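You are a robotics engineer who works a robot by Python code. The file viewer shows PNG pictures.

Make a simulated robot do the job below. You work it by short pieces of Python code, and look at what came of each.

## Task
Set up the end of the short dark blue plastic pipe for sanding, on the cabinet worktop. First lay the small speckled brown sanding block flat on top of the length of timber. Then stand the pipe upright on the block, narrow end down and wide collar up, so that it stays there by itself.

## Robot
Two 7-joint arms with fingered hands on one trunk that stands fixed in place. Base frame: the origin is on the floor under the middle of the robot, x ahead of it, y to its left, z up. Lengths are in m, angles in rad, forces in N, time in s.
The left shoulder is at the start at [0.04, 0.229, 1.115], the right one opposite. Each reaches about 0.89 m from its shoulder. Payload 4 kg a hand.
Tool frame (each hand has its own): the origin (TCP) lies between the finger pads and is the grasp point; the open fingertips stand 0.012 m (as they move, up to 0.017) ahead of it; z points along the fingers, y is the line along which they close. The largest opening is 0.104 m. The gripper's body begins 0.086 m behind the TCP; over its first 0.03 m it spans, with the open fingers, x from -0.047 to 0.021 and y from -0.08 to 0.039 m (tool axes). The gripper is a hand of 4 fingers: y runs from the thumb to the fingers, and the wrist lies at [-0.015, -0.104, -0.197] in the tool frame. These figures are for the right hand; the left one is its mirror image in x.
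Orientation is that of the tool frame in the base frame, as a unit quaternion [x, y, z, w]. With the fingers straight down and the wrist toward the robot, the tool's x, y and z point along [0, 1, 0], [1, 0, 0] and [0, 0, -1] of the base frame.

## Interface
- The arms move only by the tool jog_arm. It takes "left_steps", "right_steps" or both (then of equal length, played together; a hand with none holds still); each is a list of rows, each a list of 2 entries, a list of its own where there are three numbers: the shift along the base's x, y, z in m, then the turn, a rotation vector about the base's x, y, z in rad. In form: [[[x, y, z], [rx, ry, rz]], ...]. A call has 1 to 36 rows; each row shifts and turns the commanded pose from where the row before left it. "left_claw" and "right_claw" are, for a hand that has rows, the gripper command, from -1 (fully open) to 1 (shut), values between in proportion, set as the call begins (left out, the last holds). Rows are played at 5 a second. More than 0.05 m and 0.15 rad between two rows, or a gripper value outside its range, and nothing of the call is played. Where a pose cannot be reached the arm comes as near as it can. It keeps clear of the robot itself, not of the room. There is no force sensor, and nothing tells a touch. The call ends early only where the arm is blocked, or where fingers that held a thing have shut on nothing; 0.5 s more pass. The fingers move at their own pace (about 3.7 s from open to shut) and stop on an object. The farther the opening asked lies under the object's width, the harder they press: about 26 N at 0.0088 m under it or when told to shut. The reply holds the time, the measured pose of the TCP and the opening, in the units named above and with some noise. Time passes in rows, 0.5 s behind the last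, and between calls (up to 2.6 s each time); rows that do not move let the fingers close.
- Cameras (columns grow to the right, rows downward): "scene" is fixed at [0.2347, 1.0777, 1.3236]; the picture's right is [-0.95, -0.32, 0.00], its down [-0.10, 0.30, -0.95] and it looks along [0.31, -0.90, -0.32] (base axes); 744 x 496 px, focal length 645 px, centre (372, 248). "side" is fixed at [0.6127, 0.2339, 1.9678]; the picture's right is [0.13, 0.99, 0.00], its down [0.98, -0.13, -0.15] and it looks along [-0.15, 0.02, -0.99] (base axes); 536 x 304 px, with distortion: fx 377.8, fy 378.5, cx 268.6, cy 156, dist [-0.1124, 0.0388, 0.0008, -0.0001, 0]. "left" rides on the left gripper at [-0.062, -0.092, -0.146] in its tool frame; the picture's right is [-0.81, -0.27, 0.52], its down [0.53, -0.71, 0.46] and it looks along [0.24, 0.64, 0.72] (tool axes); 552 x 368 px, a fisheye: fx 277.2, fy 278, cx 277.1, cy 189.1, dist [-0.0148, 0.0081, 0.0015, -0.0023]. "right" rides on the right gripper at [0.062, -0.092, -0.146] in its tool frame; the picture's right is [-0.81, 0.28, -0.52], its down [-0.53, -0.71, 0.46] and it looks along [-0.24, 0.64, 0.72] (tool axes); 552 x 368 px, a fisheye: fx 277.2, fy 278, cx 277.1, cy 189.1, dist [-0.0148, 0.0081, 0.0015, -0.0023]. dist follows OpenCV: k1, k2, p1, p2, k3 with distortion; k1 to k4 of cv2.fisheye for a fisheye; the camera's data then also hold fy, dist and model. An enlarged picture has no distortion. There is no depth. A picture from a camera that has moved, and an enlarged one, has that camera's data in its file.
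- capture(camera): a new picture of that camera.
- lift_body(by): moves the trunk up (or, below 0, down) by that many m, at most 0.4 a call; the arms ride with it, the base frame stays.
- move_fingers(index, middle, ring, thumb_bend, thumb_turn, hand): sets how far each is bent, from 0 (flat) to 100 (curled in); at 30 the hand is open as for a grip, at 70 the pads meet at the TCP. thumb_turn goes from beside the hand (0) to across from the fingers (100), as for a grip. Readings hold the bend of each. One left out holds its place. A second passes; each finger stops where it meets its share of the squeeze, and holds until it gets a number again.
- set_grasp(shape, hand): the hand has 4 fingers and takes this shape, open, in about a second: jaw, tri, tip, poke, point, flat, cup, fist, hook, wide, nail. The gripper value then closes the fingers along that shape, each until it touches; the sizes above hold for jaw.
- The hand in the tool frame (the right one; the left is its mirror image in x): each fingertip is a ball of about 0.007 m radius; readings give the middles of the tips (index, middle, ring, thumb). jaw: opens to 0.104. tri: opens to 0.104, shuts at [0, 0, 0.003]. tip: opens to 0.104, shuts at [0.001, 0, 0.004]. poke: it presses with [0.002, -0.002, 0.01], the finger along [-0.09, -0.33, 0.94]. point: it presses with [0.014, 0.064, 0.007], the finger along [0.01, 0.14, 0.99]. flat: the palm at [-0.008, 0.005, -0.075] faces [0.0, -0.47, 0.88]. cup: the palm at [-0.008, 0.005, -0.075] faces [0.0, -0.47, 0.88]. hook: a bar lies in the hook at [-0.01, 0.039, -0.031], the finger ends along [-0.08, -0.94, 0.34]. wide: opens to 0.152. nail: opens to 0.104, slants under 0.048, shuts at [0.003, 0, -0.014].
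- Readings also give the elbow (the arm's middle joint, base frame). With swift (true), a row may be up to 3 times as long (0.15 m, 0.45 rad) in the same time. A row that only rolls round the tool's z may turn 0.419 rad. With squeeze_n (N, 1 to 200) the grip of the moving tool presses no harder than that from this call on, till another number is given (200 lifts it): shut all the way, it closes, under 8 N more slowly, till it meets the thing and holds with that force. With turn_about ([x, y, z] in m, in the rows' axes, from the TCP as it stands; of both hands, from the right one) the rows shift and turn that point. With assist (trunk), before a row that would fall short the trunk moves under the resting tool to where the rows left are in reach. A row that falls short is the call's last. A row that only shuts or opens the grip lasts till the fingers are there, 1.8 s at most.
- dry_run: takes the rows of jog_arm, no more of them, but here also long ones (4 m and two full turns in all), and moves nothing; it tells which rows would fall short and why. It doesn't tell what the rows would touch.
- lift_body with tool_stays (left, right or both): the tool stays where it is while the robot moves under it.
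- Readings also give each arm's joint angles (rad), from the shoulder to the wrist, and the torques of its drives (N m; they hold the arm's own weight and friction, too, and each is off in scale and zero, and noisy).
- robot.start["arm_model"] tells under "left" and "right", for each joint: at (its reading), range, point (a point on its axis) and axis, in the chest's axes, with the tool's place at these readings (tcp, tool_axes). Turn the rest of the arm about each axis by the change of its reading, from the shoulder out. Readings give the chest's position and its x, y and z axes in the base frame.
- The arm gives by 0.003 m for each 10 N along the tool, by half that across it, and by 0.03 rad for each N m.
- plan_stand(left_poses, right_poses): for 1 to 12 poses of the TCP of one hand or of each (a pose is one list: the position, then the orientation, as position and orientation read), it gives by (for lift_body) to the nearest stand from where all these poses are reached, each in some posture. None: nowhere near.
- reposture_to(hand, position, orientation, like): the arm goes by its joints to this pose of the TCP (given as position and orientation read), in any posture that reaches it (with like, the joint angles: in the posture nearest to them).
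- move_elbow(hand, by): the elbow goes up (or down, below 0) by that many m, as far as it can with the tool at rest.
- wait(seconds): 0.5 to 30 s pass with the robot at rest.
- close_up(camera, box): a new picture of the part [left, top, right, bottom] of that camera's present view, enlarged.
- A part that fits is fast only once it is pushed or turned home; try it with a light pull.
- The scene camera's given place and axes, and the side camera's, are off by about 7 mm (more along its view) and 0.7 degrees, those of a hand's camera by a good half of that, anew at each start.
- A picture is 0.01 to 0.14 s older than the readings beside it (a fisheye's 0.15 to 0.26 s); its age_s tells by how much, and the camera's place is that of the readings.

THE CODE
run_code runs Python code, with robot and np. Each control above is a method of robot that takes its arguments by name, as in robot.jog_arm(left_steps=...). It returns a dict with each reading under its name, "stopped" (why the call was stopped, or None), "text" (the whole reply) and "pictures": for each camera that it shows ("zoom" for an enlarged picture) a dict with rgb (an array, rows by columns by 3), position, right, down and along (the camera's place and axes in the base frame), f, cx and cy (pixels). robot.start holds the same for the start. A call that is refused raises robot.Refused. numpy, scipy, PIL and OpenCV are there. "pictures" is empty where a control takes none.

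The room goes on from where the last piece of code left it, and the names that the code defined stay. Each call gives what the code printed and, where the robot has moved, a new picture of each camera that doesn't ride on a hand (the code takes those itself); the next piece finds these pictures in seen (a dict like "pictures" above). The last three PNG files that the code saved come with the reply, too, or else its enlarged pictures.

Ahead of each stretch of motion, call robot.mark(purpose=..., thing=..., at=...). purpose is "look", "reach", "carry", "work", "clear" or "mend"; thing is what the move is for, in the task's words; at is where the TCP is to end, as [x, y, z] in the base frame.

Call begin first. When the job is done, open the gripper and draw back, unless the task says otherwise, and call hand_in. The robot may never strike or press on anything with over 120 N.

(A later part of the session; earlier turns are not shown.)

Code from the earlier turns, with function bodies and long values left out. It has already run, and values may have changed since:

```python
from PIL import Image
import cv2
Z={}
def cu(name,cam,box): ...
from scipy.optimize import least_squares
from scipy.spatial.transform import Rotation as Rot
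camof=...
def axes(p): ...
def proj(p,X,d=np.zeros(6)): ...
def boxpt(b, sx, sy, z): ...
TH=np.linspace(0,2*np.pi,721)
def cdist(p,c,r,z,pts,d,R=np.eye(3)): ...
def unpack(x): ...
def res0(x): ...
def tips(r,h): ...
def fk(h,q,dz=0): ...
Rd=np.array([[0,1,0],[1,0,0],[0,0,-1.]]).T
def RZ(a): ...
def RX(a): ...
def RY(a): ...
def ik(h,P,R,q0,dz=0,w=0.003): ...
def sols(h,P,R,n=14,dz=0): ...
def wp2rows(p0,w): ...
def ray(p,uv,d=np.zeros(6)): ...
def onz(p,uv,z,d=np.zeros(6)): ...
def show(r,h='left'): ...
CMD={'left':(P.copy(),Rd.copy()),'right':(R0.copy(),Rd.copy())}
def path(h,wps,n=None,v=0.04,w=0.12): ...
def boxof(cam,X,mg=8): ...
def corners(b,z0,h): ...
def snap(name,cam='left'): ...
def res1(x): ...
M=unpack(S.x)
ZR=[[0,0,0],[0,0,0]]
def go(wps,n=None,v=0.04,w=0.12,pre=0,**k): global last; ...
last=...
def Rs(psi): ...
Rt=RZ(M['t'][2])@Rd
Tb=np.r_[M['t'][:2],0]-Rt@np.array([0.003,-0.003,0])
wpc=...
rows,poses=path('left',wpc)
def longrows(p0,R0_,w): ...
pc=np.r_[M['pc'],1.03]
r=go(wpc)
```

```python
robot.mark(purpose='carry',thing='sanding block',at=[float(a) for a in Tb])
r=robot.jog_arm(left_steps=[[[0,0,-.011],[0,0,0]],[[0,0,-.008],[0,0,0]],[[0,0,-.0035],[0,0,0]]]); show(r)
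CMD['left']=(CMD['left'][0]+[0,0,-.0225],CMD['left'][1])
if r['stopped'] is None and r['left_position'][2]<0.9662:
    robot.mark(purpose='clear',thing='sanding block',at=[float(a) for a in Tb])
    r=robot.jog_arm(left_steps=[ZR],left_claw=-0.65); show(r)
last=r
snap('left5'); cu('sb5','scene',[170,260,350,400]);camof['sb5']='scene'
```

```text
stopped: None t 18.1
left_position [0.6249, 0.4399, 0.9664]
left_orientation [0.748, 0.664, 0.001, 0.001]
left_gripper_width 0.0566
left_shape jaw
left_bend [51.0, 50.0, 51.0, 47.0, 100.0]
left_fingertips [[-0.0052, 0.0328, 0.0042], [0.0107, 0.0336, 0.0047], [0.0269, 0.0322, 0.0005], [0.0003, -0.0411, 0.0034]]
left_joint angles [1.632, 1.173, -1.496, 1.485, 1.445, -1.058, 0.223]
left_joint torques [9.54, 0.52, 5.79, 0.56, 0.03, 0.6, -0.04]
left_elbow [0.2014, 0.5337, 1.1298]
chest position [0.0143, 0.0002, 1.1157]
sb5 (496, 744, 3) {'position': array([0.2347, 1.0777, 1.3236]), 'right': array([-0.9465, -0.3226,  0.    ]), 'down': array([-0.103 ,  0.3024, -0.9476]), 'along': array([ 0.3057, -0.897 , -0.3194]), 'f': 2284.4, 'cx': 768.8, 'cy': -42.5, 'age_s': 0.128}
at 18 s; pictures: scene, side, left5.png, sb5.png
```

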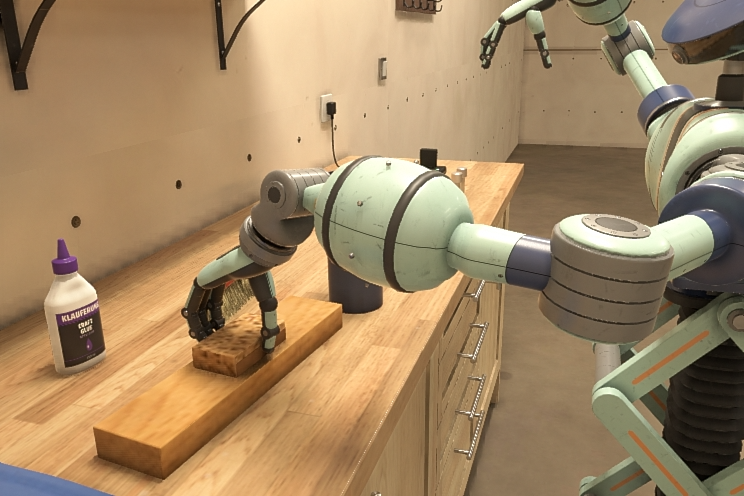

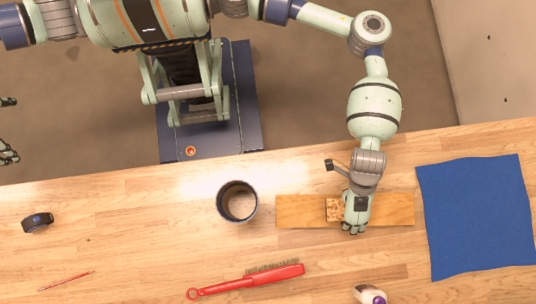

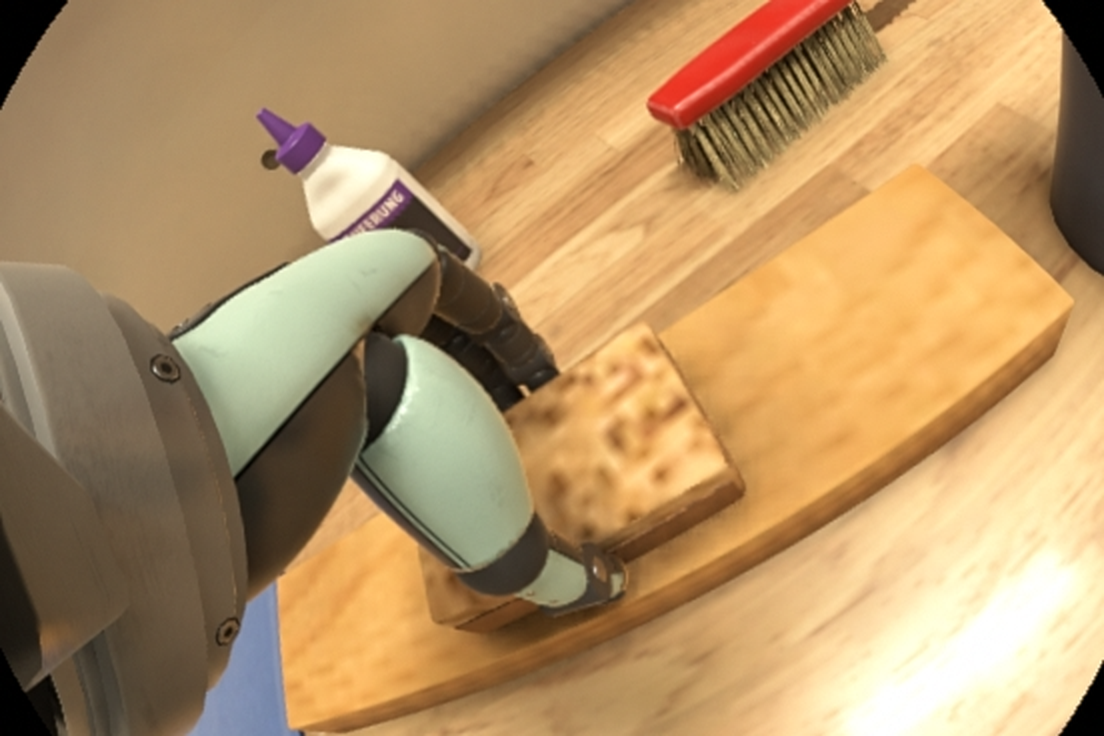

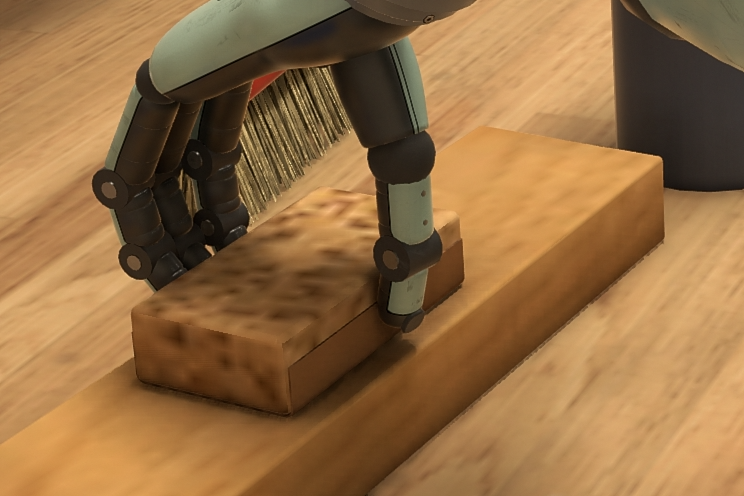

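```python
robot.mark(purpose='clear',thing='sanding block',at=[float(a) for a in Tb])
r=robot.set_grasp(shape='wide',hand='left');show(r);last=r
cu('sb6','scene',[170,260,350,400]);camof['sb6']='scene'
pc=np.r_[M['pc'],1.025];tc=np.r_[M['t'][:2],1.025+.063]
for psi,psi2 in [(-1.1,-0.8),(-1.1,-0.4),(-0.9,-0.3),(-0.8,-0.1),(-1.2,-1.2),(-1.4,-1.4),(-0.6,0)]:
    w=[(Tb+[0,0,.05],Rt),(pc-.09*Rs(psi)[:,2],Rs(psi)),(pc,Rs(psi)),(pc+[0,0,.09],Rs(psi)),(tc+[0,0,.027],Rs(psi2)),(tc,Rs(psi2)),(tc-.13*Rs(psi2)[:,2],Rs(psi2))]
    print(psi,psi2,robot.dry_run(left_steps=longrows(*CMD['left'],w))['text'].split('\n')[0])
    q=np.array(last['left_joint angles']);pp,RR=CMD['left']
    for p,R in w:
        rv=Rot.from_matrix(R@RR.T).as_rotvec()
        for s in np.linspace(0,1,7)[1:]:
            q,e,mg=ik('left',pp+s*(p-pp),Rot.from_rotvec(s*rv).as_matrix()@RR,q)
        pp,RR=p,R
        print('   ',np.round(p,3),np.round(q,2),round(e,4),round(mg,2),np.round(fk('left',q)[2][3],2))
```

```text
stopped: None t 19.0
left_position [0.6254, 0.4392, 0.9641]
left_orientation [0.748, 0.664, 0.0, 0.0]
left_gripper_width 0.1498
left_shape wide
left_bend [15.0, 18.0, 15.0, 0.0, 100.0]
left_fingertips [[-0.0059, 0.0824, -0.0138], [0.0112, 0.0803, -0.011], [0.0271, 0.0806, -0.0149], [-0.0009, -0.082, -0.0131]]
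left_joint angles [1.628, 1.173, -1.497, 1.485, 1.445, -1.054, 0.223]
left_joint torques [10.81, -0.25, 6.87, 0.95, -0.11, 1.11, 0.1]
left_elbow [0.2005, 0.5396, 1.1265]
chest position [0.0147, 0.0004, 1.1157]
sb6 (496, 744, 3) {'position': array([0.2347, 1.0777, 1.3236]), 'right': array([-0.9465, -0.3226,  0.    ]), 'down': array([-0.103 ,  0.3024, -0.9476]), 'along': array([ 0.3057, -0.897 , -0.3194]), 'f': 2284.4, 'cx': 768.8, 'cy': -42.5, 'age_s': 0.131}
-1.1 -0.8 every row is in reach
    [0.625 0.441 1.015] [ 1.71  1.15 -1.47  1.46  1.48 -1.18  0.2 ] 0.0 0.83 [0.2  0.53 1.14]
    [0.528 0.25  1.025] [ 1.79  1.49 -2.15  2.25  2.25  0.44  0.73] 0.0002 0.26 [0.1  0.57 1.11]
    [0.569 0.169 1.025] [ 1.78  1.17 -2.16  2.21  2.49  0.68  0.59] 0.0 0.3 [0.2  0.54 1.13]
    [0.569 0.169 1.115] [ 2.08  1.2  -2.18  2.26  2.86  0.59  0.4 ] 0.0 0.01 [0.18 0.54 1.17]
    [0.622 0.444 1.115] [ 2.18  1.53 -2.23  1.82  2.77  0.14  0.38] 0.0001 0.09 [0.08 0.57 1.12]
    [0.622 0.444 1.088] [ 2.04  1.53 -2.16  1.82  2.37  0.18  0.77] 0.0 0.41 [0.08 0.57 1.12]
    [0.532 0.538 1.088] [ 2.46  1.93 -2.29  1.79  2.16 -0.28  0.75] 0.0 0.27 [-0.01  0.56  1.02]
-1.1 -0.4 every row is in reach
    [0.625 0.441 1.015] [ 1.71  1.15 -1.47  1.46  1.48 -1.18  0.2 ] 0.0 0.83 [0.2  0.53 1.14]
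    [0.528 0.25  1.025] [ 1.79  1.49 -2.15  2.25  2.25  0.44  0.73] 0.0002 0.26 [0.1  0.57 1.11]
    [0.569 0.169 1.025] [ 1.78  1.17 -2.16  2.21  2.49  0.68  0.59] 0.0 0.3 [0.2  0.54 1.13]
    [0.569 0.169 1.115] [ 2.08  1.2  -2.18  2.26  2.86  0.59  0.4 ] 0.0 0.01 [0.18 0.54 1.17]
    [0.622 0.444 1.115] [ 2.38  1.41 -2.57  2.02  2.86  0.82  0.37] 0.0227 0.0 [0.11 0.57 1.15]
    [0.622 0.444 1.088] [ 2.34  1.4  -2.57  2.03  2.86  0.85  0.38] 0.0107 0.0 [0.11 0.57 1.15]
    [0.503 0.495 1.088] [ 0.33  2.07 -0.82  2.27  2.58  0.85  0.89] 0.0 0.24 [0.01 0.54 1.26]
-0.9 -0.3 every row is in reach
    [0.625 0.441 1.015] [ 1.71  1.15 -1.47  1.46  1.48 -1.18  0.2 ] 0.0 0.83 [0.2  0.53 1.14]
    [0.513 0.24  1.025] [-0.    1.26 -0.25  2.43 -0.28 -0.63  3.  ] 0.0003 0.0 [0.07 0.55 1.  ]
    [0.569 0.169 1.025] [ 0.44  0.94 -0.6   2.31 -0.14 -0.78  2.68] 0.0 0.21 [0.16 0.5  0.93]
    [0.569 0.169 1.115] [ 0.72  0.97 -0.6   2.36  0.16 -0.95  2.58] 0.0 0.15 [0.2  0.5  0.97]
    [0.622 0.444 1.115] [ 0.49  1.27 -0.36  2.08  0.01 -0.98  2.83] 0.0 0.18 [0.12 0.55 1.03]
    [0.622 0.444 1.088] [ 0.42  1.26 -0.36  2.07 -0.07 -0.96  2.89] 0.0 0.11 [0.11 0.55 1.02]
    [0.498 0.483 1.088] [-0.54  1.05  0.7   2.36  0.1  -0.84  2.62] 0.0 0.15 [-0.02  0.54  0.97]
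-0.8 -0.1 every row is in reach
    [0.625 0.441 1.015] [ 1.71  1.15 -1.47  1.46  1.48 -1.18  0.2 ] 0.0 0.83 [0.2  0.53 1.14]
    [0.506 0.234 1.025] [ 0.11  1.24 -0.4   2.5  -0.33 -0.84  3.  ] 0.0003 0.0 [0.08 0.55 0.99]
    [0.569 0.169 1.025] [ 0.47  0.89 -0.65  2.34 -0.22 -0.94  2.7 ] 0.0 0.18 [0.17 0.49 0.92]
    [0.569 0.169 1.115] [ 0.73  0.9  -0.62  2.39  0.07 -1.11  2.59] 0.0 0.12 [0.21 0.49 0.96]
    [0.622 0.444 1.115] [ 0.61  1.11 -0.43  2.1  -0.11 -1.29  2.75] 0.0 0.25 [0.16 0.53 1.  ]
    [0.622 0.444 1.088] [ 0.54  1.11 -0.44  2.09 -0.17 -1.26  2.81] 0.0 0.19 [0.15 0.53 0.99]
    [0.493 0.457 1.088] [-0.35  1.16  0.41  2.48 -0.13 -1.28  2.81] 0.0 0.03 [0.02 0.55 0.99]
-1.2 -1.2 every row is in reach
    [0.625 0.441 1.015] [ 1.71  1.15 -1.47  1.46  1.48 -1.18  0.2 ] 0.0 0.83 [0.2  0.53 1.14]
    [0.536 0.253 1.025] [ 1.01  1.48 -1.31  2.15  1.91  0.26  1.04] 0.0003 0.36 [0.09 0.57 1.09]
    [0.569 0.169 1.025] [ 1.24  1.24 -1.52  2.15  2.53  0.4   0.41] 0.0 0.33 [0.17 0.55 1.07]
    [0.569 0.169 1.115] [ 1.86  1.26 -1.93  2.2   2.86  0.39  0.32] 0.0001 0.0 [0.17 0.55 1.14]
    [0.622 0.444 1.115] [ 0.93  1.38 -0.82  1.44  2.86 -0.55  0.18] 0.0 0.0 [0.12 0.56 1.08]
    [0.622 0.444 1.088] [ 0.75  1.35 -0.67  1.44  2.86 -0.56  0.13] 0.0 0.0 [0.12 0.56 1.06]
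    [0.575 0.566 1.088] [ 0.6   1.36 -0.43  1.09  2.85 -0.95  0.09] 0.0 0.01 [0.11 0.56 1.06]
-1.4 -1.4 left hand would fall short: row 7 (row 7: the arm is stretched; short by 0.01 m and 0.0 rad; no clear posture reaches the last pose from here; it does with the tool turned by [0.0, 0.0, 0.262] rad about the base axes; with assist the robot looks for a place from which the rows are in reach)
    [0.625 0.441 1.015] [ 1.71  1.15 -1.47  1.46  1.48 -1.18  0.2 ] 0.0 0.83 [0.2  0.53 1.14]
    [0.554 0.258 1.025] [ 0.4   1.29 -0.52  1.93  2.86 -0.27  0.  ] 0.0002 0.0 [0.11 0.56 1.02]
    [0.569 0.169 1.025] [ 0.83  1.18 -0.99  2.01  2.74 -0.01  0.11] 0.0 0.12 [0.16 0.54 1.02]
    [0.569 0.169 1.115] [ 1.52  1.27 -1.54  2.06  2.86  0.04  0.26] 0.0 0.0 [0.17 0.55 1.11]
    [0.622 0.444 1.115] [ 1.09  1.26 -0.92  1.19  2.84 -0.89  0.16] 0.0 0.03 [0.16 0.55 1.07]
    [0.622 0.444 1.088] [ 1.    1.25 -0.87  1.18  2.86 -0.89  0.1 ] 0.0 0.0 [0.16 0.55 1.06]
    [0.6   0.572 1.088] [ 1.33  1.04 -0.93  0.34  2.7  -1.5   0.02] 0.0002 0.17 [0.23 0.51 1.08]
-0.6 0 left hand would fall short: row 2 (row 2: joint 4, 7 at its end (1 is at the shoulder); short by 0.019 m and 0.122 rad; another posture of the arm reaches the last pose; with assist the robot looks for a place from which the rows are in reach)
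    [0.625 0.441 1.015] [ 1.71  1.15 -1.47  1.46  1.48 -1.18  0.2 ] 0.0 0.83 [0.2  0.53 1.14]
    [0.495 0.22  1.025] [ 0.44  1.12 -0.82  2.51 -0.48 -1.22  3.  ] 0.0232 0.0 [0.13 0.53 0.97]
    [0.569 0.169 1.025] [ 0.65  0.85 -0.89  2.36 -0.38 -1.29  2.81] 0.0 0.15 [0.2  0.47 0.93]
    [0.569 0.169 1.115] [ 0.86  0.82 -0.8   2.42 -0.11 -1.43  2.66] 0.0 0.1 [0.24 0.47 0.97]
    [0.622 0.444 1.115] [ 0.77  1.12 -0.63  2.09 -0.15 -1.44  2.82] 0.0 0.18 [0.17 0.53 1.01]
    [0.622 0.444 1.088] [ 0.71  1.12 -0.65  2.08 -0.2  -1.42  2.88] 0.0 0.12 [0.17 0.53 1.  ]
    [0.492 0.444 1.088] [-0.13  1.32  0.09  2.51 -0.18 -1.54  2.97] 0.0001 0.01 [0.06 0.56 1.03]
at 19 s; pictures: scene, side, sb6.png
```

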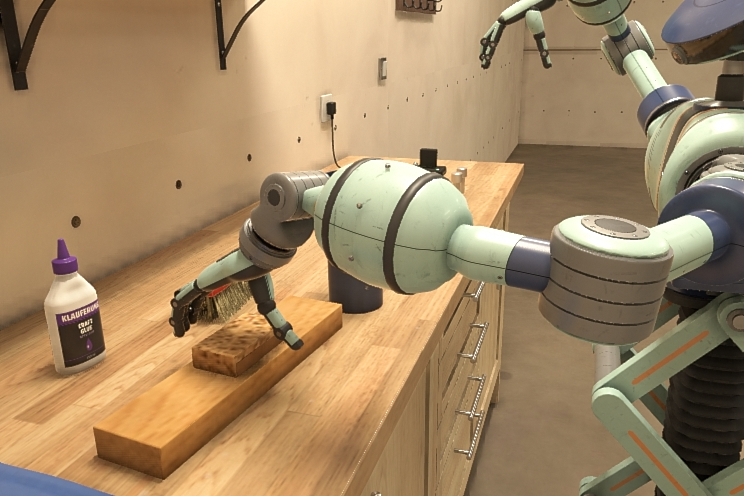

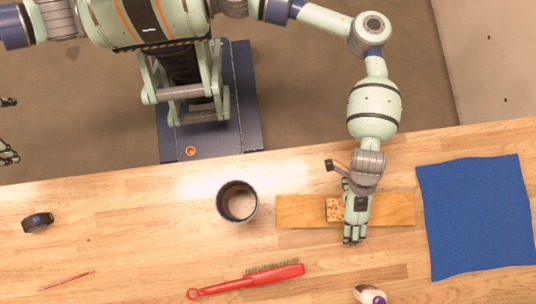

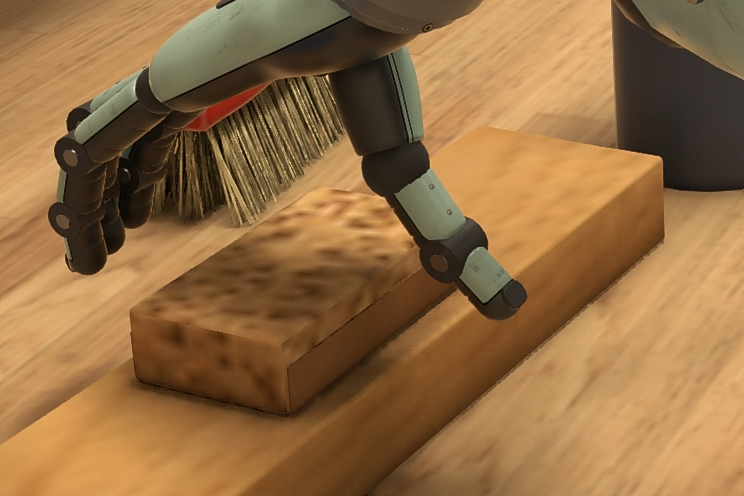

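```python
psi=-0.9;psi2=-0.45
Rg=Rs(psi); Pg=np.r_[M['pc'],1.025]-Rg@np.array([0,-0.002,-0.006])
HS=np.array([[-.006,.082,-.014,.01],[.028,.082,-.014,.01],[0,-.082,-.013,.01],[0,-.05,-.05,.014],[.035,.075,-.055,.012],[-.012,.075,-.055,.012],[.033,.04,-.08,.016],[.03,-.01,-.11,.02],[.015,-.075,-.155,.045],[.015,-.104,-.197,.06],[-.062,-.092,-.146,.025]])
def sdbox(X,b,z0,z1):
    d=(X[:,:2]-b[:2])@RZ(b[2])[:2,:2]; q=np.c_[np.abs(d)-np.array(b[3:5])/2,np.abs(X[:,2]-(z0+z1)/2)-(z1-z0)/2]
    return np.linalg.norm(np.maximum(q,0),axis=1)+np.minimum(q.max(1),0)
Bk=np.r_[.6205,.443,M['t'][2],M['b'][3:5]]
def clear(poses,pcx=None,zt=1.12):
    pcx=M['pc'] if pcx is None else pcx
    for p,R in poses:
        X=p+HS[:,:3]@R.T
        dp=np.hypot(np.maximum(np.linalg.norm(X[:,:2]-pcx,axis=1)-.0436,0),np.maximum(X[:,2]-zt,0))-HS[:,3]
        print(np.round(p,3),'block %.3f timber %.3f pipe %.3f top %.3f'%((sdbox(X,Bk,.947,.974)-HS[:,3]).min(),(sdbox(X,M['t'],.911,.947)-HS[:,3]).min(),dp.min(),(X[:,2]-HS[:,3]).min()-.911))
def mix(Ra,Rb,s): return Rot.from_rotvec(s*Rot.from_matrix(Rb@Ra.T).as_rotvec()).as_matrix()@Ra
wpp=[(Tb+[-.003,-.005,.045],mix(Rt,Rg,.04)),([.575,.36,1.045],RZ(.1)@mix(Rt,Rg,.4)),([.525,.275,1.035],RZ(.05)@mix(Rt,Rg,.8)),(Pg-.075*Rg[:,2],Rg)]
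rows,poses=path('left',wpp,w=0.11);print(len(rows));clear(poses)
q=np.array(last['left_joint angles'])
for p,R in poses:
    q,e,mg=ik('left',p,R,q);print('   ',np.round(q,2),round(e,4),round(mg,2),np.round(fk('left',q)[2][3],2))
w=[(Pg,Rg),(Pg+[0,0,.09],Rg),(tc+[0,0,.027],Rs(psi2)),(tc,Rs(psi2)),(tc-.13*Rs(psi2)[:,2],Rs(psi2))]
print(robot.dry_run(left_steps=rows+longrows(*poses[-1],w))['text'])
```

```text
19
[0.625 0.441 0.964] block 0.029 timber 0.037 pipe 0.156 top 0.056
[0.624 0.44  0.98 ] block 0.041 timber 0.048 pipe 0.157 top 0.072
[0.622 0.437 1.008] block 0.057 timber 0.071 pipe 0.162 top 0.098
[0.618 0.43  1.019] block 0.066 timber 0.081 pipe 0.165 top 0.107
[0.612 0.42  1.028] block 0.070 timber 0.089 pipe 0.166 top 0.114
[0.604 0.408 1.035] block 0.072 timber 0.093 pipe 0.166 top 0.118
[0.596 0.394 1.04 ] block 0.072 timber 0.096 pipe 0.166 top 0.121
[0.587 0.38  1.043] block 0.071 timber 0.098 pipe 0.156 top 0.122
[0.579 0.366 1.045] block 0.070 timber 0.097 pipe 0.142 top 0.122
[0.571 0.353 1.045] block 0.068 timber 0.095 pipe 0.130 top 0.121
[0.561 0.341 1.044] block 0.064 timber 0.091 pipe 0.121 top 0.119
[0.551 0.328 1.043] block 0.060 timber 0.087 pipe 0.113 top 0.117
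[0.541 0.315 1.041] block 0.056 timber 0.082 pipe 0.106 top 0.115
[0.533 0.302 1.039] block 0.055 timber 0.076 pipe 0.100 top 0.112
[0.527 0.288 1.037] block 0.055 timber 0.070 pipe 0.093 top 0.106
[0.525 0.274 1.035] block 0.052 timber 0.064 pipe 0.085 top 0.097
[0.525 0.259 1.032] block 0.053 timber 0.057 pipe 0.076 top 0.078
[0.526 0.243 1.029] block 0.060 timber 0.046 pipe 0.068 top 0.060
[0.527 0.231 1.026] block 0.069 timber 0.037 pipe 0.063 top 0.045
[0.528 0.225 1.025] block 0.074 timber 0.032 pipe 0.061 top 0.039
    [ 1.63  1.18 -1.5   1.49  1.45 -1.07  0.23] 0.0 0.94 [0.2  0.54 1.13]
    [ 1.65  1.18 -1.49  1.49  1.47 -1.09  0.23] 0.0 0.92 [0.2  0.54 1.13]
    [ 1.69  1.18 -1.46  1.48  1.5  -1.13  0.24] 0.0 0.88 [0.2  0.54 1.14]
    [ 1.69  1.21 -1.44  1.51  1.52 -1.12  0.3 ] 0.0 0.89 [0.19 0.54 1.14]
    [ 1.69  1.24 -1.43  1.57  1.53 -1.08  0.4 ] 0.0 0.92 [0.18 0.55 1.14]
    [ 1.68  1.28 -1.42  1.64  1.53 -1.03  0.52] 0.0 0.87 [0.16 0.55 1.13]
    [ 1.67  1.33 -1.42  1.73  1.52 -0.97  0.66] 0.0 0.79 [0.15 0.56 1.13]
    [ 1.66  1.38 -1.42  1.82  1.48 -0.9   0.81] 0.0 0.7 [0.13 0.56 1.13]
    [ 1.64  1.42 -1.42  1.9   1.44 -0.82  0.97] 0.0 0.62 [0.12 0.57 1.12]
    [ 1.61  1.46 -1.43  1.97  1.38 -0.74  1.11] 0.0 0.54 [0.11 0.57 1.12]
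    [ 1.59  1.51 -1.45  2.05  1.3  -0.65  1.28] 0.0 0.46 [0.09 0.57 1.12]
    [ 1.56  1.55 -1.47  2.13  1.17 -0.57  1.48] 0.0 0.39 [0.08 0.57 1.12]
    [ 1.54  1.58 -1.5   2.2   0.97 -0.49  1.73] 0.0001 0.32 [0.07 0.57 1.12]
    [ 1.52  1.6  -1.54  2.26  0.7  -0.44  2.06] 0.0001 0.25 [0.06 0.57 1.11]
    [ 1.51  1.6  -1.6   2.32  0.37 -0.43  2.43] 0.0001 0.2 [0.06 0.57 1.11]
    [ 1.49  1.58 -1.64  2.35  0.06 -0.47  2.78] 0.0001 0.16 [0.07 0.57 1.11]
    [ 0.85  1.53 -1.06  2.38 -0.14 -0.56  3.  ] 0.0014 0.0 [0.08 0.57 1.1 ]
    [ 0.29  1.4  -0.51  2.4  -0.2  -0.62  3.  ] 0.0002 0.0 [0.09 0.57 1.05]
    [ 0.24  1.29 -0.48  2.4  -0.25 -0.66  3.  ] 0.0 0.0 [0.09 0.56 1.02]
    [ 0.23  1.24 -0.48  2.4  -0.28 -0.68  3.  ] 0.0 0.0 [0.1  0.55 1.  ]
every row is in reach
left fingertips at the last pose, as now bent (base frame): [[0.528, 0.581, 1.094], [0.53, 0.578, 1.077], [0.527, 0.58, 1.061], [0.458, 0.433, 1.089]]
at 19 s; pictures: scene, side
```

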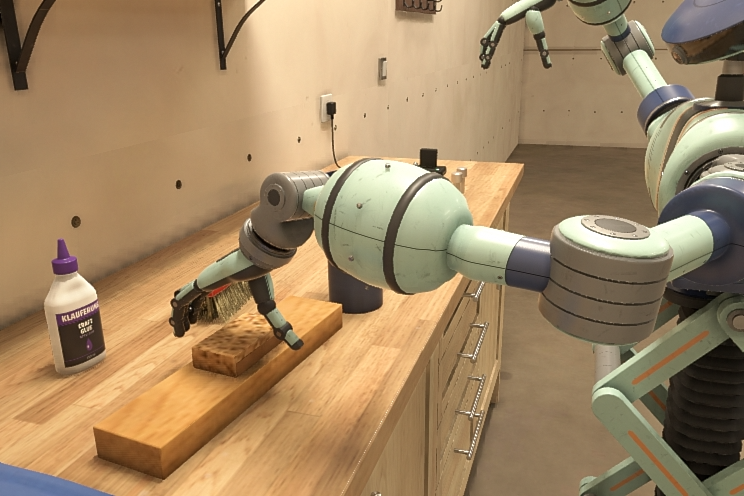

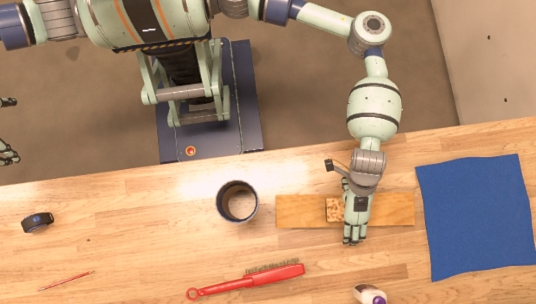

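```python
def sim(poses,q,pr=False):
    mx=0;j2=0;em=0
    for p,R in poses:
        qn,e,mg=ik('left',p,R,q);mx=max(mx,np.abs(qn-q).max());q=qn;j2=max(j2,q[1]);em=max(em,e)
        if pr: print('   ',np.round(p,3),np.round(q,2),round(e,4),round(mg,2),np.round(fk('left',q)[2][3],2))
    return round(mx,2),round(j2,2),round(em,4),np.round(q,2)
qn=np.array(last['left_joint angles'])
V={}
for psi in(-0.9,-1.0):
  Rg=Rs(psi); Pg=np.r_[M['pc'],1.025]-Rg@np.array([0,-0.002,-0.006])
  for ya,yb in((.1,.05),(.25,.15),(.35,.25)):
    for back in(.075,.05):
        w=[(Tb+[-.003,-.005,.045],mix(Rt,Rg,.04)),([.57,.33,1.05],RZ(ya)@mix(Rt,Rg,.35)),([.54,.255,1.04],RZ(yb)@mix(Rt,Rg,.75)),(Pg-back*Rg[:,2],Rg)]
        rows,poses=path('left',w,w=.11);V[psi,ya,back]=(w,Rg,Pg)
        print(psi,ya,yb,back,len(rows),sim(poses,qn))
```

```text
-0.9 0.1 0.05 0.075 19 (np.float64(0.74), np.float64(1.5), np.float64(0.0003), array([ 0.23,  1.24, -0.48,  2.4 , -0.28, -0.68,  3.  ]))
-0.9 0.1 0.05 0.05 19 (np.float64(0.52), np.float64(1.51), np.float64(0.0002), array([ 0.47,  1.2 , -0.71,  2.37, -0.28, -0.74,  3.  ]))
-0.9 0.25 0.15 0.075 19 (np.float64(0.69), np.float64(1.47), np.float64(0.0003), array([ 0.23,  1.24, -0.48,  2.4 , -0.28, -0.68,  3.  ]))
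-0.9 0.25 0.15 0.05 19 (np.float64(0.49), np.float64(1.49), np.float64(0.0002), array([ 0.47,  1.2 , -0.71,  2.37, -0.28, -0.74,  3.  ]))
-0.9 0.35 0.25 0.075 20 (np.float64(0.66), np.float64(1.44), np.float64(0.0003), array([ 0.23,  1.24, -0.48,  2.4 , -0.28, -0.68,  3.  ]))
-0.9 0.35 0.25 0.05 20 (np.float64(0.47), np.float64(1.45), np.float64(0.0002), array([ 0.47,  1.2 , -0.71,  2.37, -0.28, -0.74,  3.  ]))
-1.0 0.1 0.05 0.075 18 (np.float64(0.75), np.float64(1.51), np.float64(0.0004), array([ 0.19,  1.26, -0.41,  2.33, -0.24, -0.49,  3.  ]))
-1.0 0.1 0.05 0.05 18 (np.float64(0.51), np.float64(1.51), np.float64(0.0002), array([ 0.43,  1.22, -0.64,  2.31, -0.24, -0.55,  3.  ]))
-1.0 0.25 0.15 0.075 19 (np.float64(0.76), np.float64(1.49), np.float64(0.0004), array([ 0.19,  1.26, -0.41,  2.33, -0.24, -0.49,  3.  ]))
-1.0 0.25 0.15 0.05 19 (np.float64(0.53), np.float64(1.5), np.float64(0.0002), array([ 0.43,  1.22, -0.64,  2.31, -0.24, -0.55,  3.  ]))
-1.0 0.35 0.25 0.075 20 (np.float64(0.76), np.float64(1.47), np.float64(0.0003), array([ 0.19,  1.26, -0.41,  2.33, -0.24, -0.49,  3.  ]))
-1.0 0.35 0.25 0.05 20 (np.float64(0.54), np.float64(1.48), np.float64(0.0002), array([ 0.43,  1.22, -0.64,  2.31, -0.24, -0.55,  3.  ]))
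at 19 s; pictures: none, as the robot has not moved
```

```python
psi=-0.9
wpp,Rg,Pg=V[psi,.25,.05]
rows,poses=path('left',wpp,w=.1);clear(poses)
w=[(Pg,Rg),(Pg+[0,0,.09],Rg),(tc+[0,0,.027],Rs(psi2)),(tc,Rs(psi2)),(tc-.12*Rs(psi2)[:,2],Rs(psi2))]
t=robot.dry_run(left_steps=rows+longrows(*poses[-1],w))['text'];print(t)
mn=min((np.linalg.norm((p+HS[:,:3]@R.T)[:,:2]-M['pc'],axis=1)-.0495-HS[:,3]).min() for p,R in poses);print(mn)
if t.startswith('every') and mn>.03:
    robot.mark(purpose='reach',thing='pipe',at=[float(a) for a in Pg])
    r=go(wpp,w=.1)
    snap('left6');cu('t6','side',[310,180,390,240]);camof['t6']='side'
```

```text
[0.625 0.441 0.964] block 0.029 timber 0.037 pipe 0.156 top 0.056
[0.624 0.44  0.98 ] block 0.041 timber 0.048 pipe 0.157 top 0.072
[0.622 0.437 1.008] block 0.057 timber 0.072 pipe 0.162 top 0.098
[0.618 0.429 1.02 ] block 0.066 timber 0.082 pipe 0.162 top 0.108
[0.611 0.416 1.029] block 0.071 timber 0.090 pipe 0.158 top 0.115
[0.603 0.399 1.037] block 0.073 timber 0.096 pipe 0.150 top 0.121
[0.594 0.381 1.043] block 0.075 timber 0.100 pipe 0.141 top 0.125
[0.585 0.363 1.047] block 0.076 timber 0.103 pipe 0.134 top 0.127
[0.577 0.345 1.049] block 0.077 timber 0.104 pipe 0.116 top 0.128
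[0.57 0.33 1.05] block 0.076 timber 0.103 pipe 0.103 top 0.128
[0.564 0.318 1.05 ] block 0.074 timber 0.101 pipe 0.093 top 0.126
[0.559 0.307 1.049] block 0.072 timber 0.097 pipe 0.085 top 0.124
[0.553 0.296 1.048] block 0.071 timber 0.094 pipe 0.078 top 0.122
[0.548 0.286 1.046] block 0.071 timber 0.089 pipe 0.073 top 0.119
[0.544 0.276 1.044] block 0.071 timber 0.084 pipe 0.068 top 0.117
[0.541 0.265 1.042] block 0.069 timber 0.078 pipe 0.063 top 0.114
[0.54  0.254 1.04 ] block 0.066 timber 0.072 pipe 0.058 top 0.108
[0.54  0.242 1.037] block 0.066 timber 0.065 pipe 0.053 top 0.097
[0.54  0.231 1.034] block 0.069 timber 0.056 pipe 0.049 top 0.079
[0.541 0.219 1.03 ] block 0.076 timber 0.044 pipe 0.047 top 0.060
[0.542 0.209 1.027] block 0.084 timber 0.035 pipe 0.045 top 0.046
[0.543 0.205 1.025] block 0.088 timber 0.031 pipe 0.045 top 0.039
every row is in reach
left fingertips at the last pose, as now bent (base frame): [[0.537, 0.577, 1.094], [0.539, 0.574, 1.077], [0.536, 0.576, 1.061], [0.467, 0.429, 1.089]]
0.038729323524088276
stopped: None t 23.9
left_position [0.5423, 0.2055, 1.0241]
left_orientation [0.309, 0.636, -0.309, 0.636]
left_gripper_width 0.1518
left_shape wide
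left_bend [14.0, 16.0, 13.0, 0.0, 100.0]
left_fingertips [[-0.0059, 0.0824, -0.0138], [0.0113, 0.0829, -0.0132], [0.0276, 0.0845, -0.0173], [0.0002, -0.0823, -0.0161]]
left_joint angles [0.492, 1.204, -0.735, 2.36, -0.3, -0.733, 3.025]
left_joint torques [7.19, 9.74, 5.44, 3.24, -0.46, 0.24, -0.15]
left_elbow [0.1279, 0.5422, 1.0001]
chest position [0.0146, -0.0002, 1.1141]
t6 (306, 536, 3) {'position': array([0.6127, 0.2339, 1.9678]), 'right': array([0.1344, 0.9909, 0.    ]), 'down': array([ 0.979 , -0.1328, -0.1549]), 'along': array([-0.1535,  0.0208, -0.9879]), 'f': 1892.0, 'cx': -145.2, 'cy': -120.5, 'age_s': 0.117}
at 24 s; pictures: scene, side, left6.png, t6.png
```

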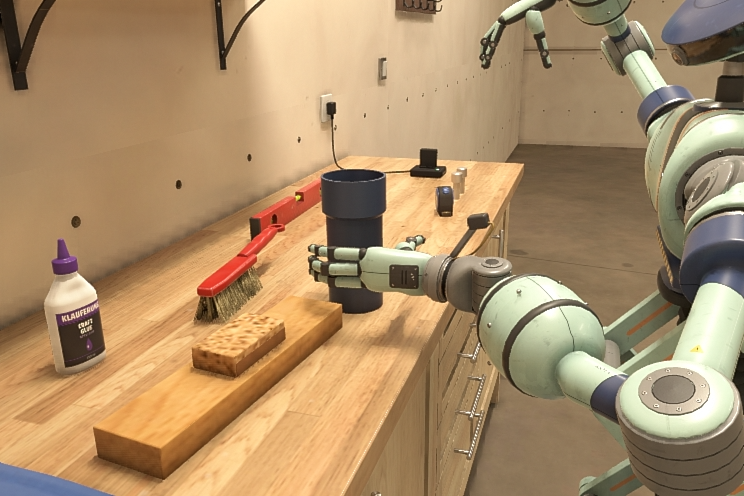

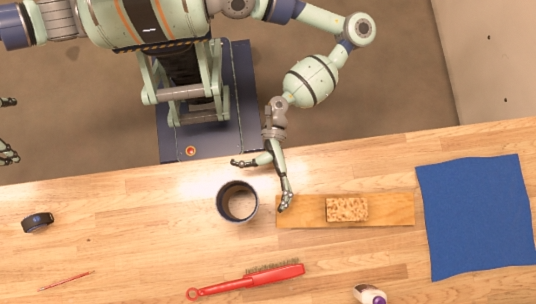

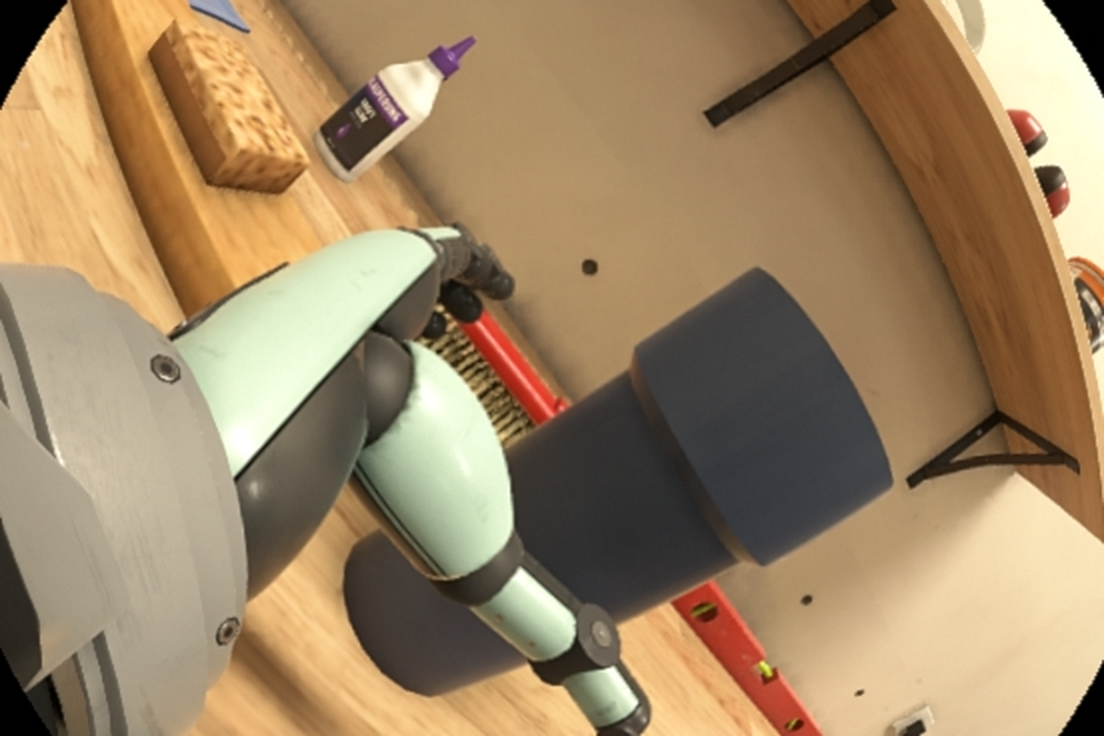

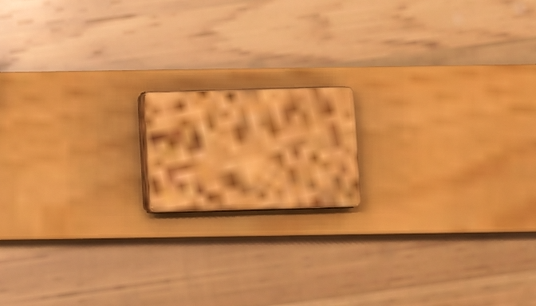

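```python
def overlay(name,base,R=np.eye(3),sc=1,boxes=(),out=None):
    p=Z[name];d=M['D'][camof[name]];im=cv2.resize(p['rgb'],None,fx=sc,fy=sc,interpolation=cv2.INTER_CUBIC).copy()
    def dots(X,col):
        for u in (proj(p,X,d))*sc:
            if abs(u).max()<5000: cv2.circle(im,(int(round(u[0])),int(round(u[1]))),1,col,-1)
    T=TH[::8]
    for rr,zz in((M['r'],0),(M['r'],.06),(M['r'],.113),(M['R'],M['Hc']),(M['R'],M['H'])):
        dots(np.array(base)+np.c_[rr*np.cos(T),rr*np.sin(T),0*T+zz]@R.T,(0,255,0))
    for b in boxes: dots(b,(0,0,255))
    Image.fromarray(im).save((out or name+'_o')+'.png')
bo={'t6':[(352,86),(145,92),(150,211),(360,206)],'sb6':[(283,346),(456,211),(320,186),(129,308)]}
def rb(x):
    C=corners(np.r_[x[:3],M['b'][3:5]],x[3]-M['hb'],M['hb'])[:4]
    return np.concatenate([(proj(Z[n],C,M['D'][camof[n]])-np.array(v)).ravel() for n,v in bo.items()])
s=least_squares(rb,[.62,.44,-.11,.974]);print(s.x,s.fun);Bk=np.r_[s.x[:3],M['b'][3:5]];zB=s.x[3]
overlay('left6',np.r_[M['pc'],M['z0']],sc=2,boxes=[corners(Bk,zB-M['hb'],M['hb'])])
cu('t7','side',[195,130,315,235]);camof['t7']='side'
overlay('t7',np.r_[M['pc'],M['z0']],sc=2,boxes=[tips(last,'left')])
```

```text
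[ 0.6213  0.4423 -0.1005  0.9759] [ 0.2404  1.043  -0.2791  1.1402  1.046   0.8516  0.6135 -0.3853 -0.7601 -2.5723  4.1817  1.2264 -1.1303 -0.0921 -0.0286  1.6859]
t7 (306, 536, 3) {'position': array([0.6127, 0.2339, 1.9678]), 'right': array([0.1344, 0.9909, 0.    ]), 'down': array([ 0.979 , -0.1328, -0.1549]), 'along': array([-0.1535,  0.0208, -0.9879]), 'f': 1095.4, 'cx': 307.9, 'cy': 75.7, 'age_s': 0.117}
at 24 s; pictures: left6_o.png, t7.png, t7_o.png
```

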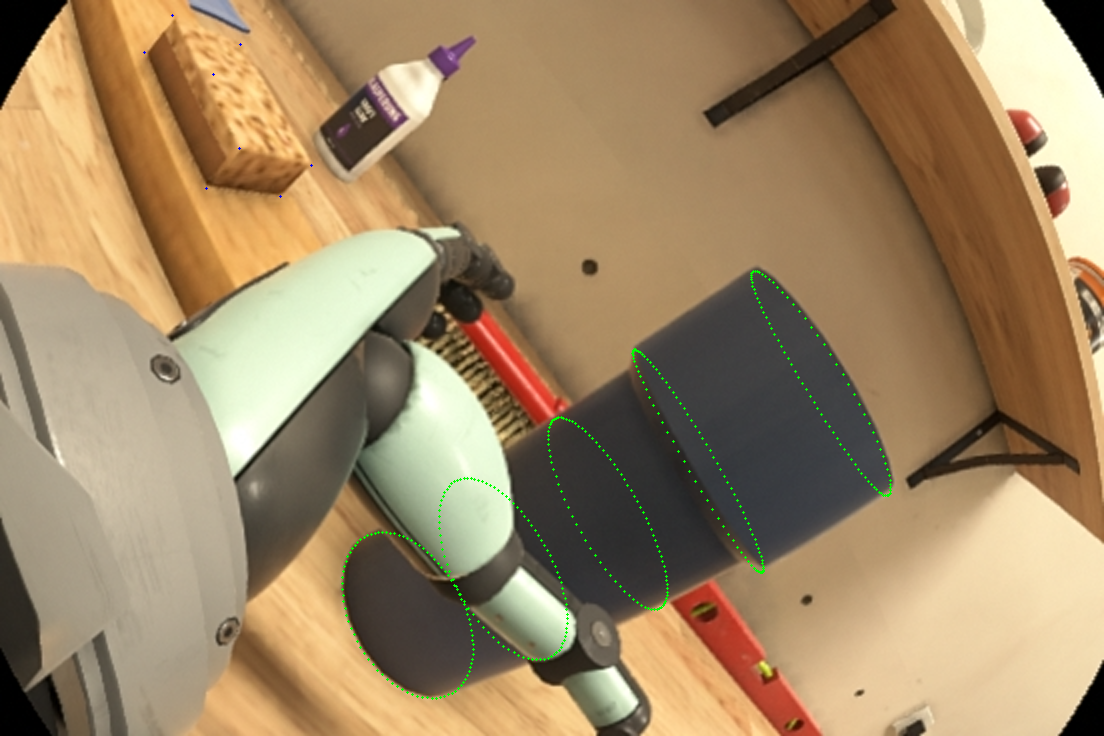

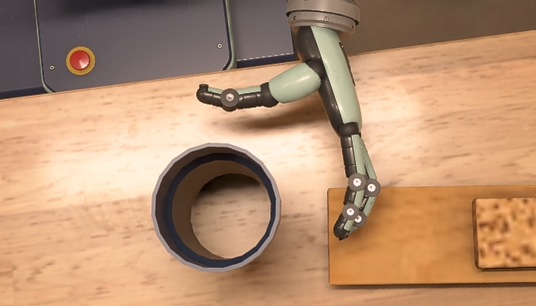

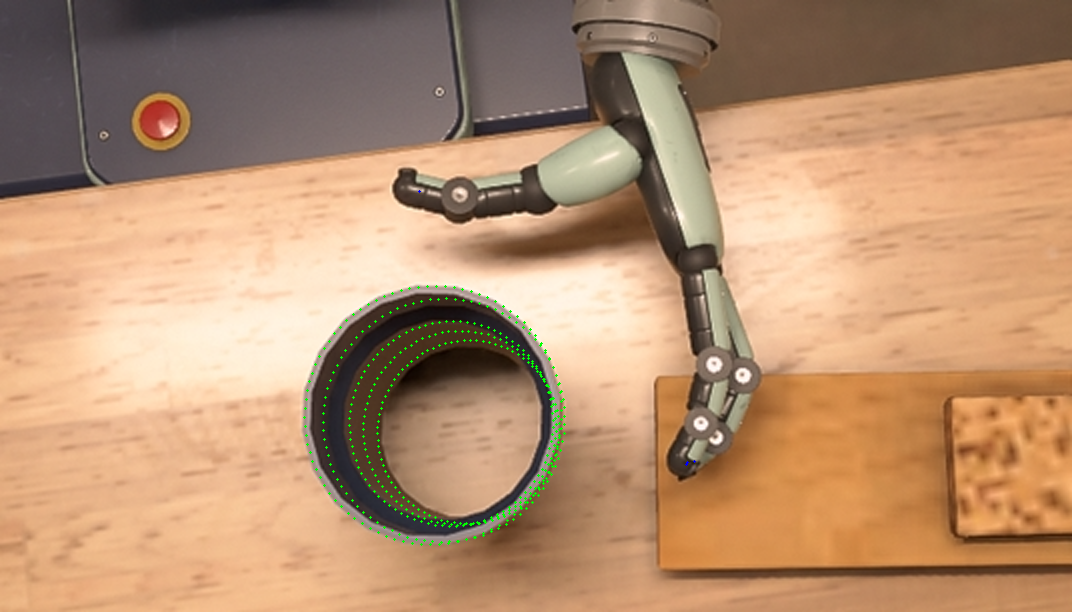

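```python
pc0=M['pc']+[0,.0018]
Pg=np.r_[pc0,1.025]-Rg@np.array([0,-0.002,-0.006])
robot.mark(purpose='reach',thing='pipe',at=[float(a) for a in Pg])
r=go([(Pg,Rg)],n=5,left_claw=-0.55)
if r['stopped'] is None and np.linalg.norm(np.array(r['left_position'])-Pg)<.004:
    r=robot.jog_arm(left_steps=[ZR],left_claw=1,squeeze_n=14);show(r);last=r
snap('left7');overlay('left7',np.r_[pc0,M['z0']],sc=2)
cu('s7','scene',[290,150,440,330]);camof['s7']='scene';overlay('s7',np.r_[M['pc'],M['z0']],out='s7')
cu('t8','side',[195,130,315,235]);camof['t8']='side';overlay('t8',np.r_[M['pc'],M['z0']],sc=2,out='t8')
```

```text
stopped: None t 25.4
left_position [0.5734, 0.1668, 1.0244]
left_orientation [0.31, 0.636, -0.308, 0.636]
left_gripper_width 0.1214
left_shape wide
left_bend [28.0, 27.0, 25.0, 3.0, 99.0]
left_fingertips [[-0.0062, 0.0642, -0.0004], [0.0113, 0.0655, 0.0006], [0.0268, 0.0663, -0.0045], [-0.0004, -0.0673, -0.0029]]
left_joint angles [0.499, 0.944, -0.66, 2.276, -0.166, -0.771, 2.719]
left_joint torques [8.46, 7.02, 5.39, 3.65, -0.61, 0.65, -0.07]
left_elbow [0.1661, 0.4988, 0.9352]
chest position [0.0158, 0.0005, 1.1144]
stopped: None t 28.1
left_position [0.5735, 0.167, 1.0246]
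left_orientation [0.309, 0.635, -0.308, 0.637]
left_gripper_width 0.086
left_shape wide
left_bend [34.0, 43.0, 43.0, 37.0, 98.0]
left_fingertips [[-0.0055, 0.0503, 0.005], [0.0103, 0.042, 0.0049], [0.0279, 0.0436, -0.0001], [0.0006, -0.0532, 0.0027]]
left_joint angles [0.499, 0.944, -0.658, 2.276, -0.169, -0.771, 2.723]
left_joint torques [7.48, 6.99, 5.02, 4.03, -0.44, 0.87, -0.12]
left_elbow [0.1661, 0.4988, 0.9352]
chest position [0.0159, 0.0005, 1.1144]
s7 (496, 744, 3) {'position': array([0.2347, 1.0777, 1.3236]), 'right': array([-0.9465, -0.3226,  0.    ]), 'down': array([-0.103 ,  0.3024, -0.9476]), 'along': array([ 0.3057, -0.897 , -0.3194]), 'f': 1776.7, 'cx': 391.3, 'cy': 270.0, 'age_s': 0.112}
t8 (306, 536, 3) {'position': array([0.6127, 0.2339, 1.9678]), 'right': array([0.1344, 0.9909, 0.    ]), 'down': array([ 0.979 , -0.1328, -0.1549]), 'along': array([-0.1535,  0.0208, -0.9879]), 'f': 1095.4, 'cx': 307.9, 'cy': 75.7, 'age_s': 0.127}
at 28 s; pictures: scene, side, left7_o.png, s7.png, t8.png
```

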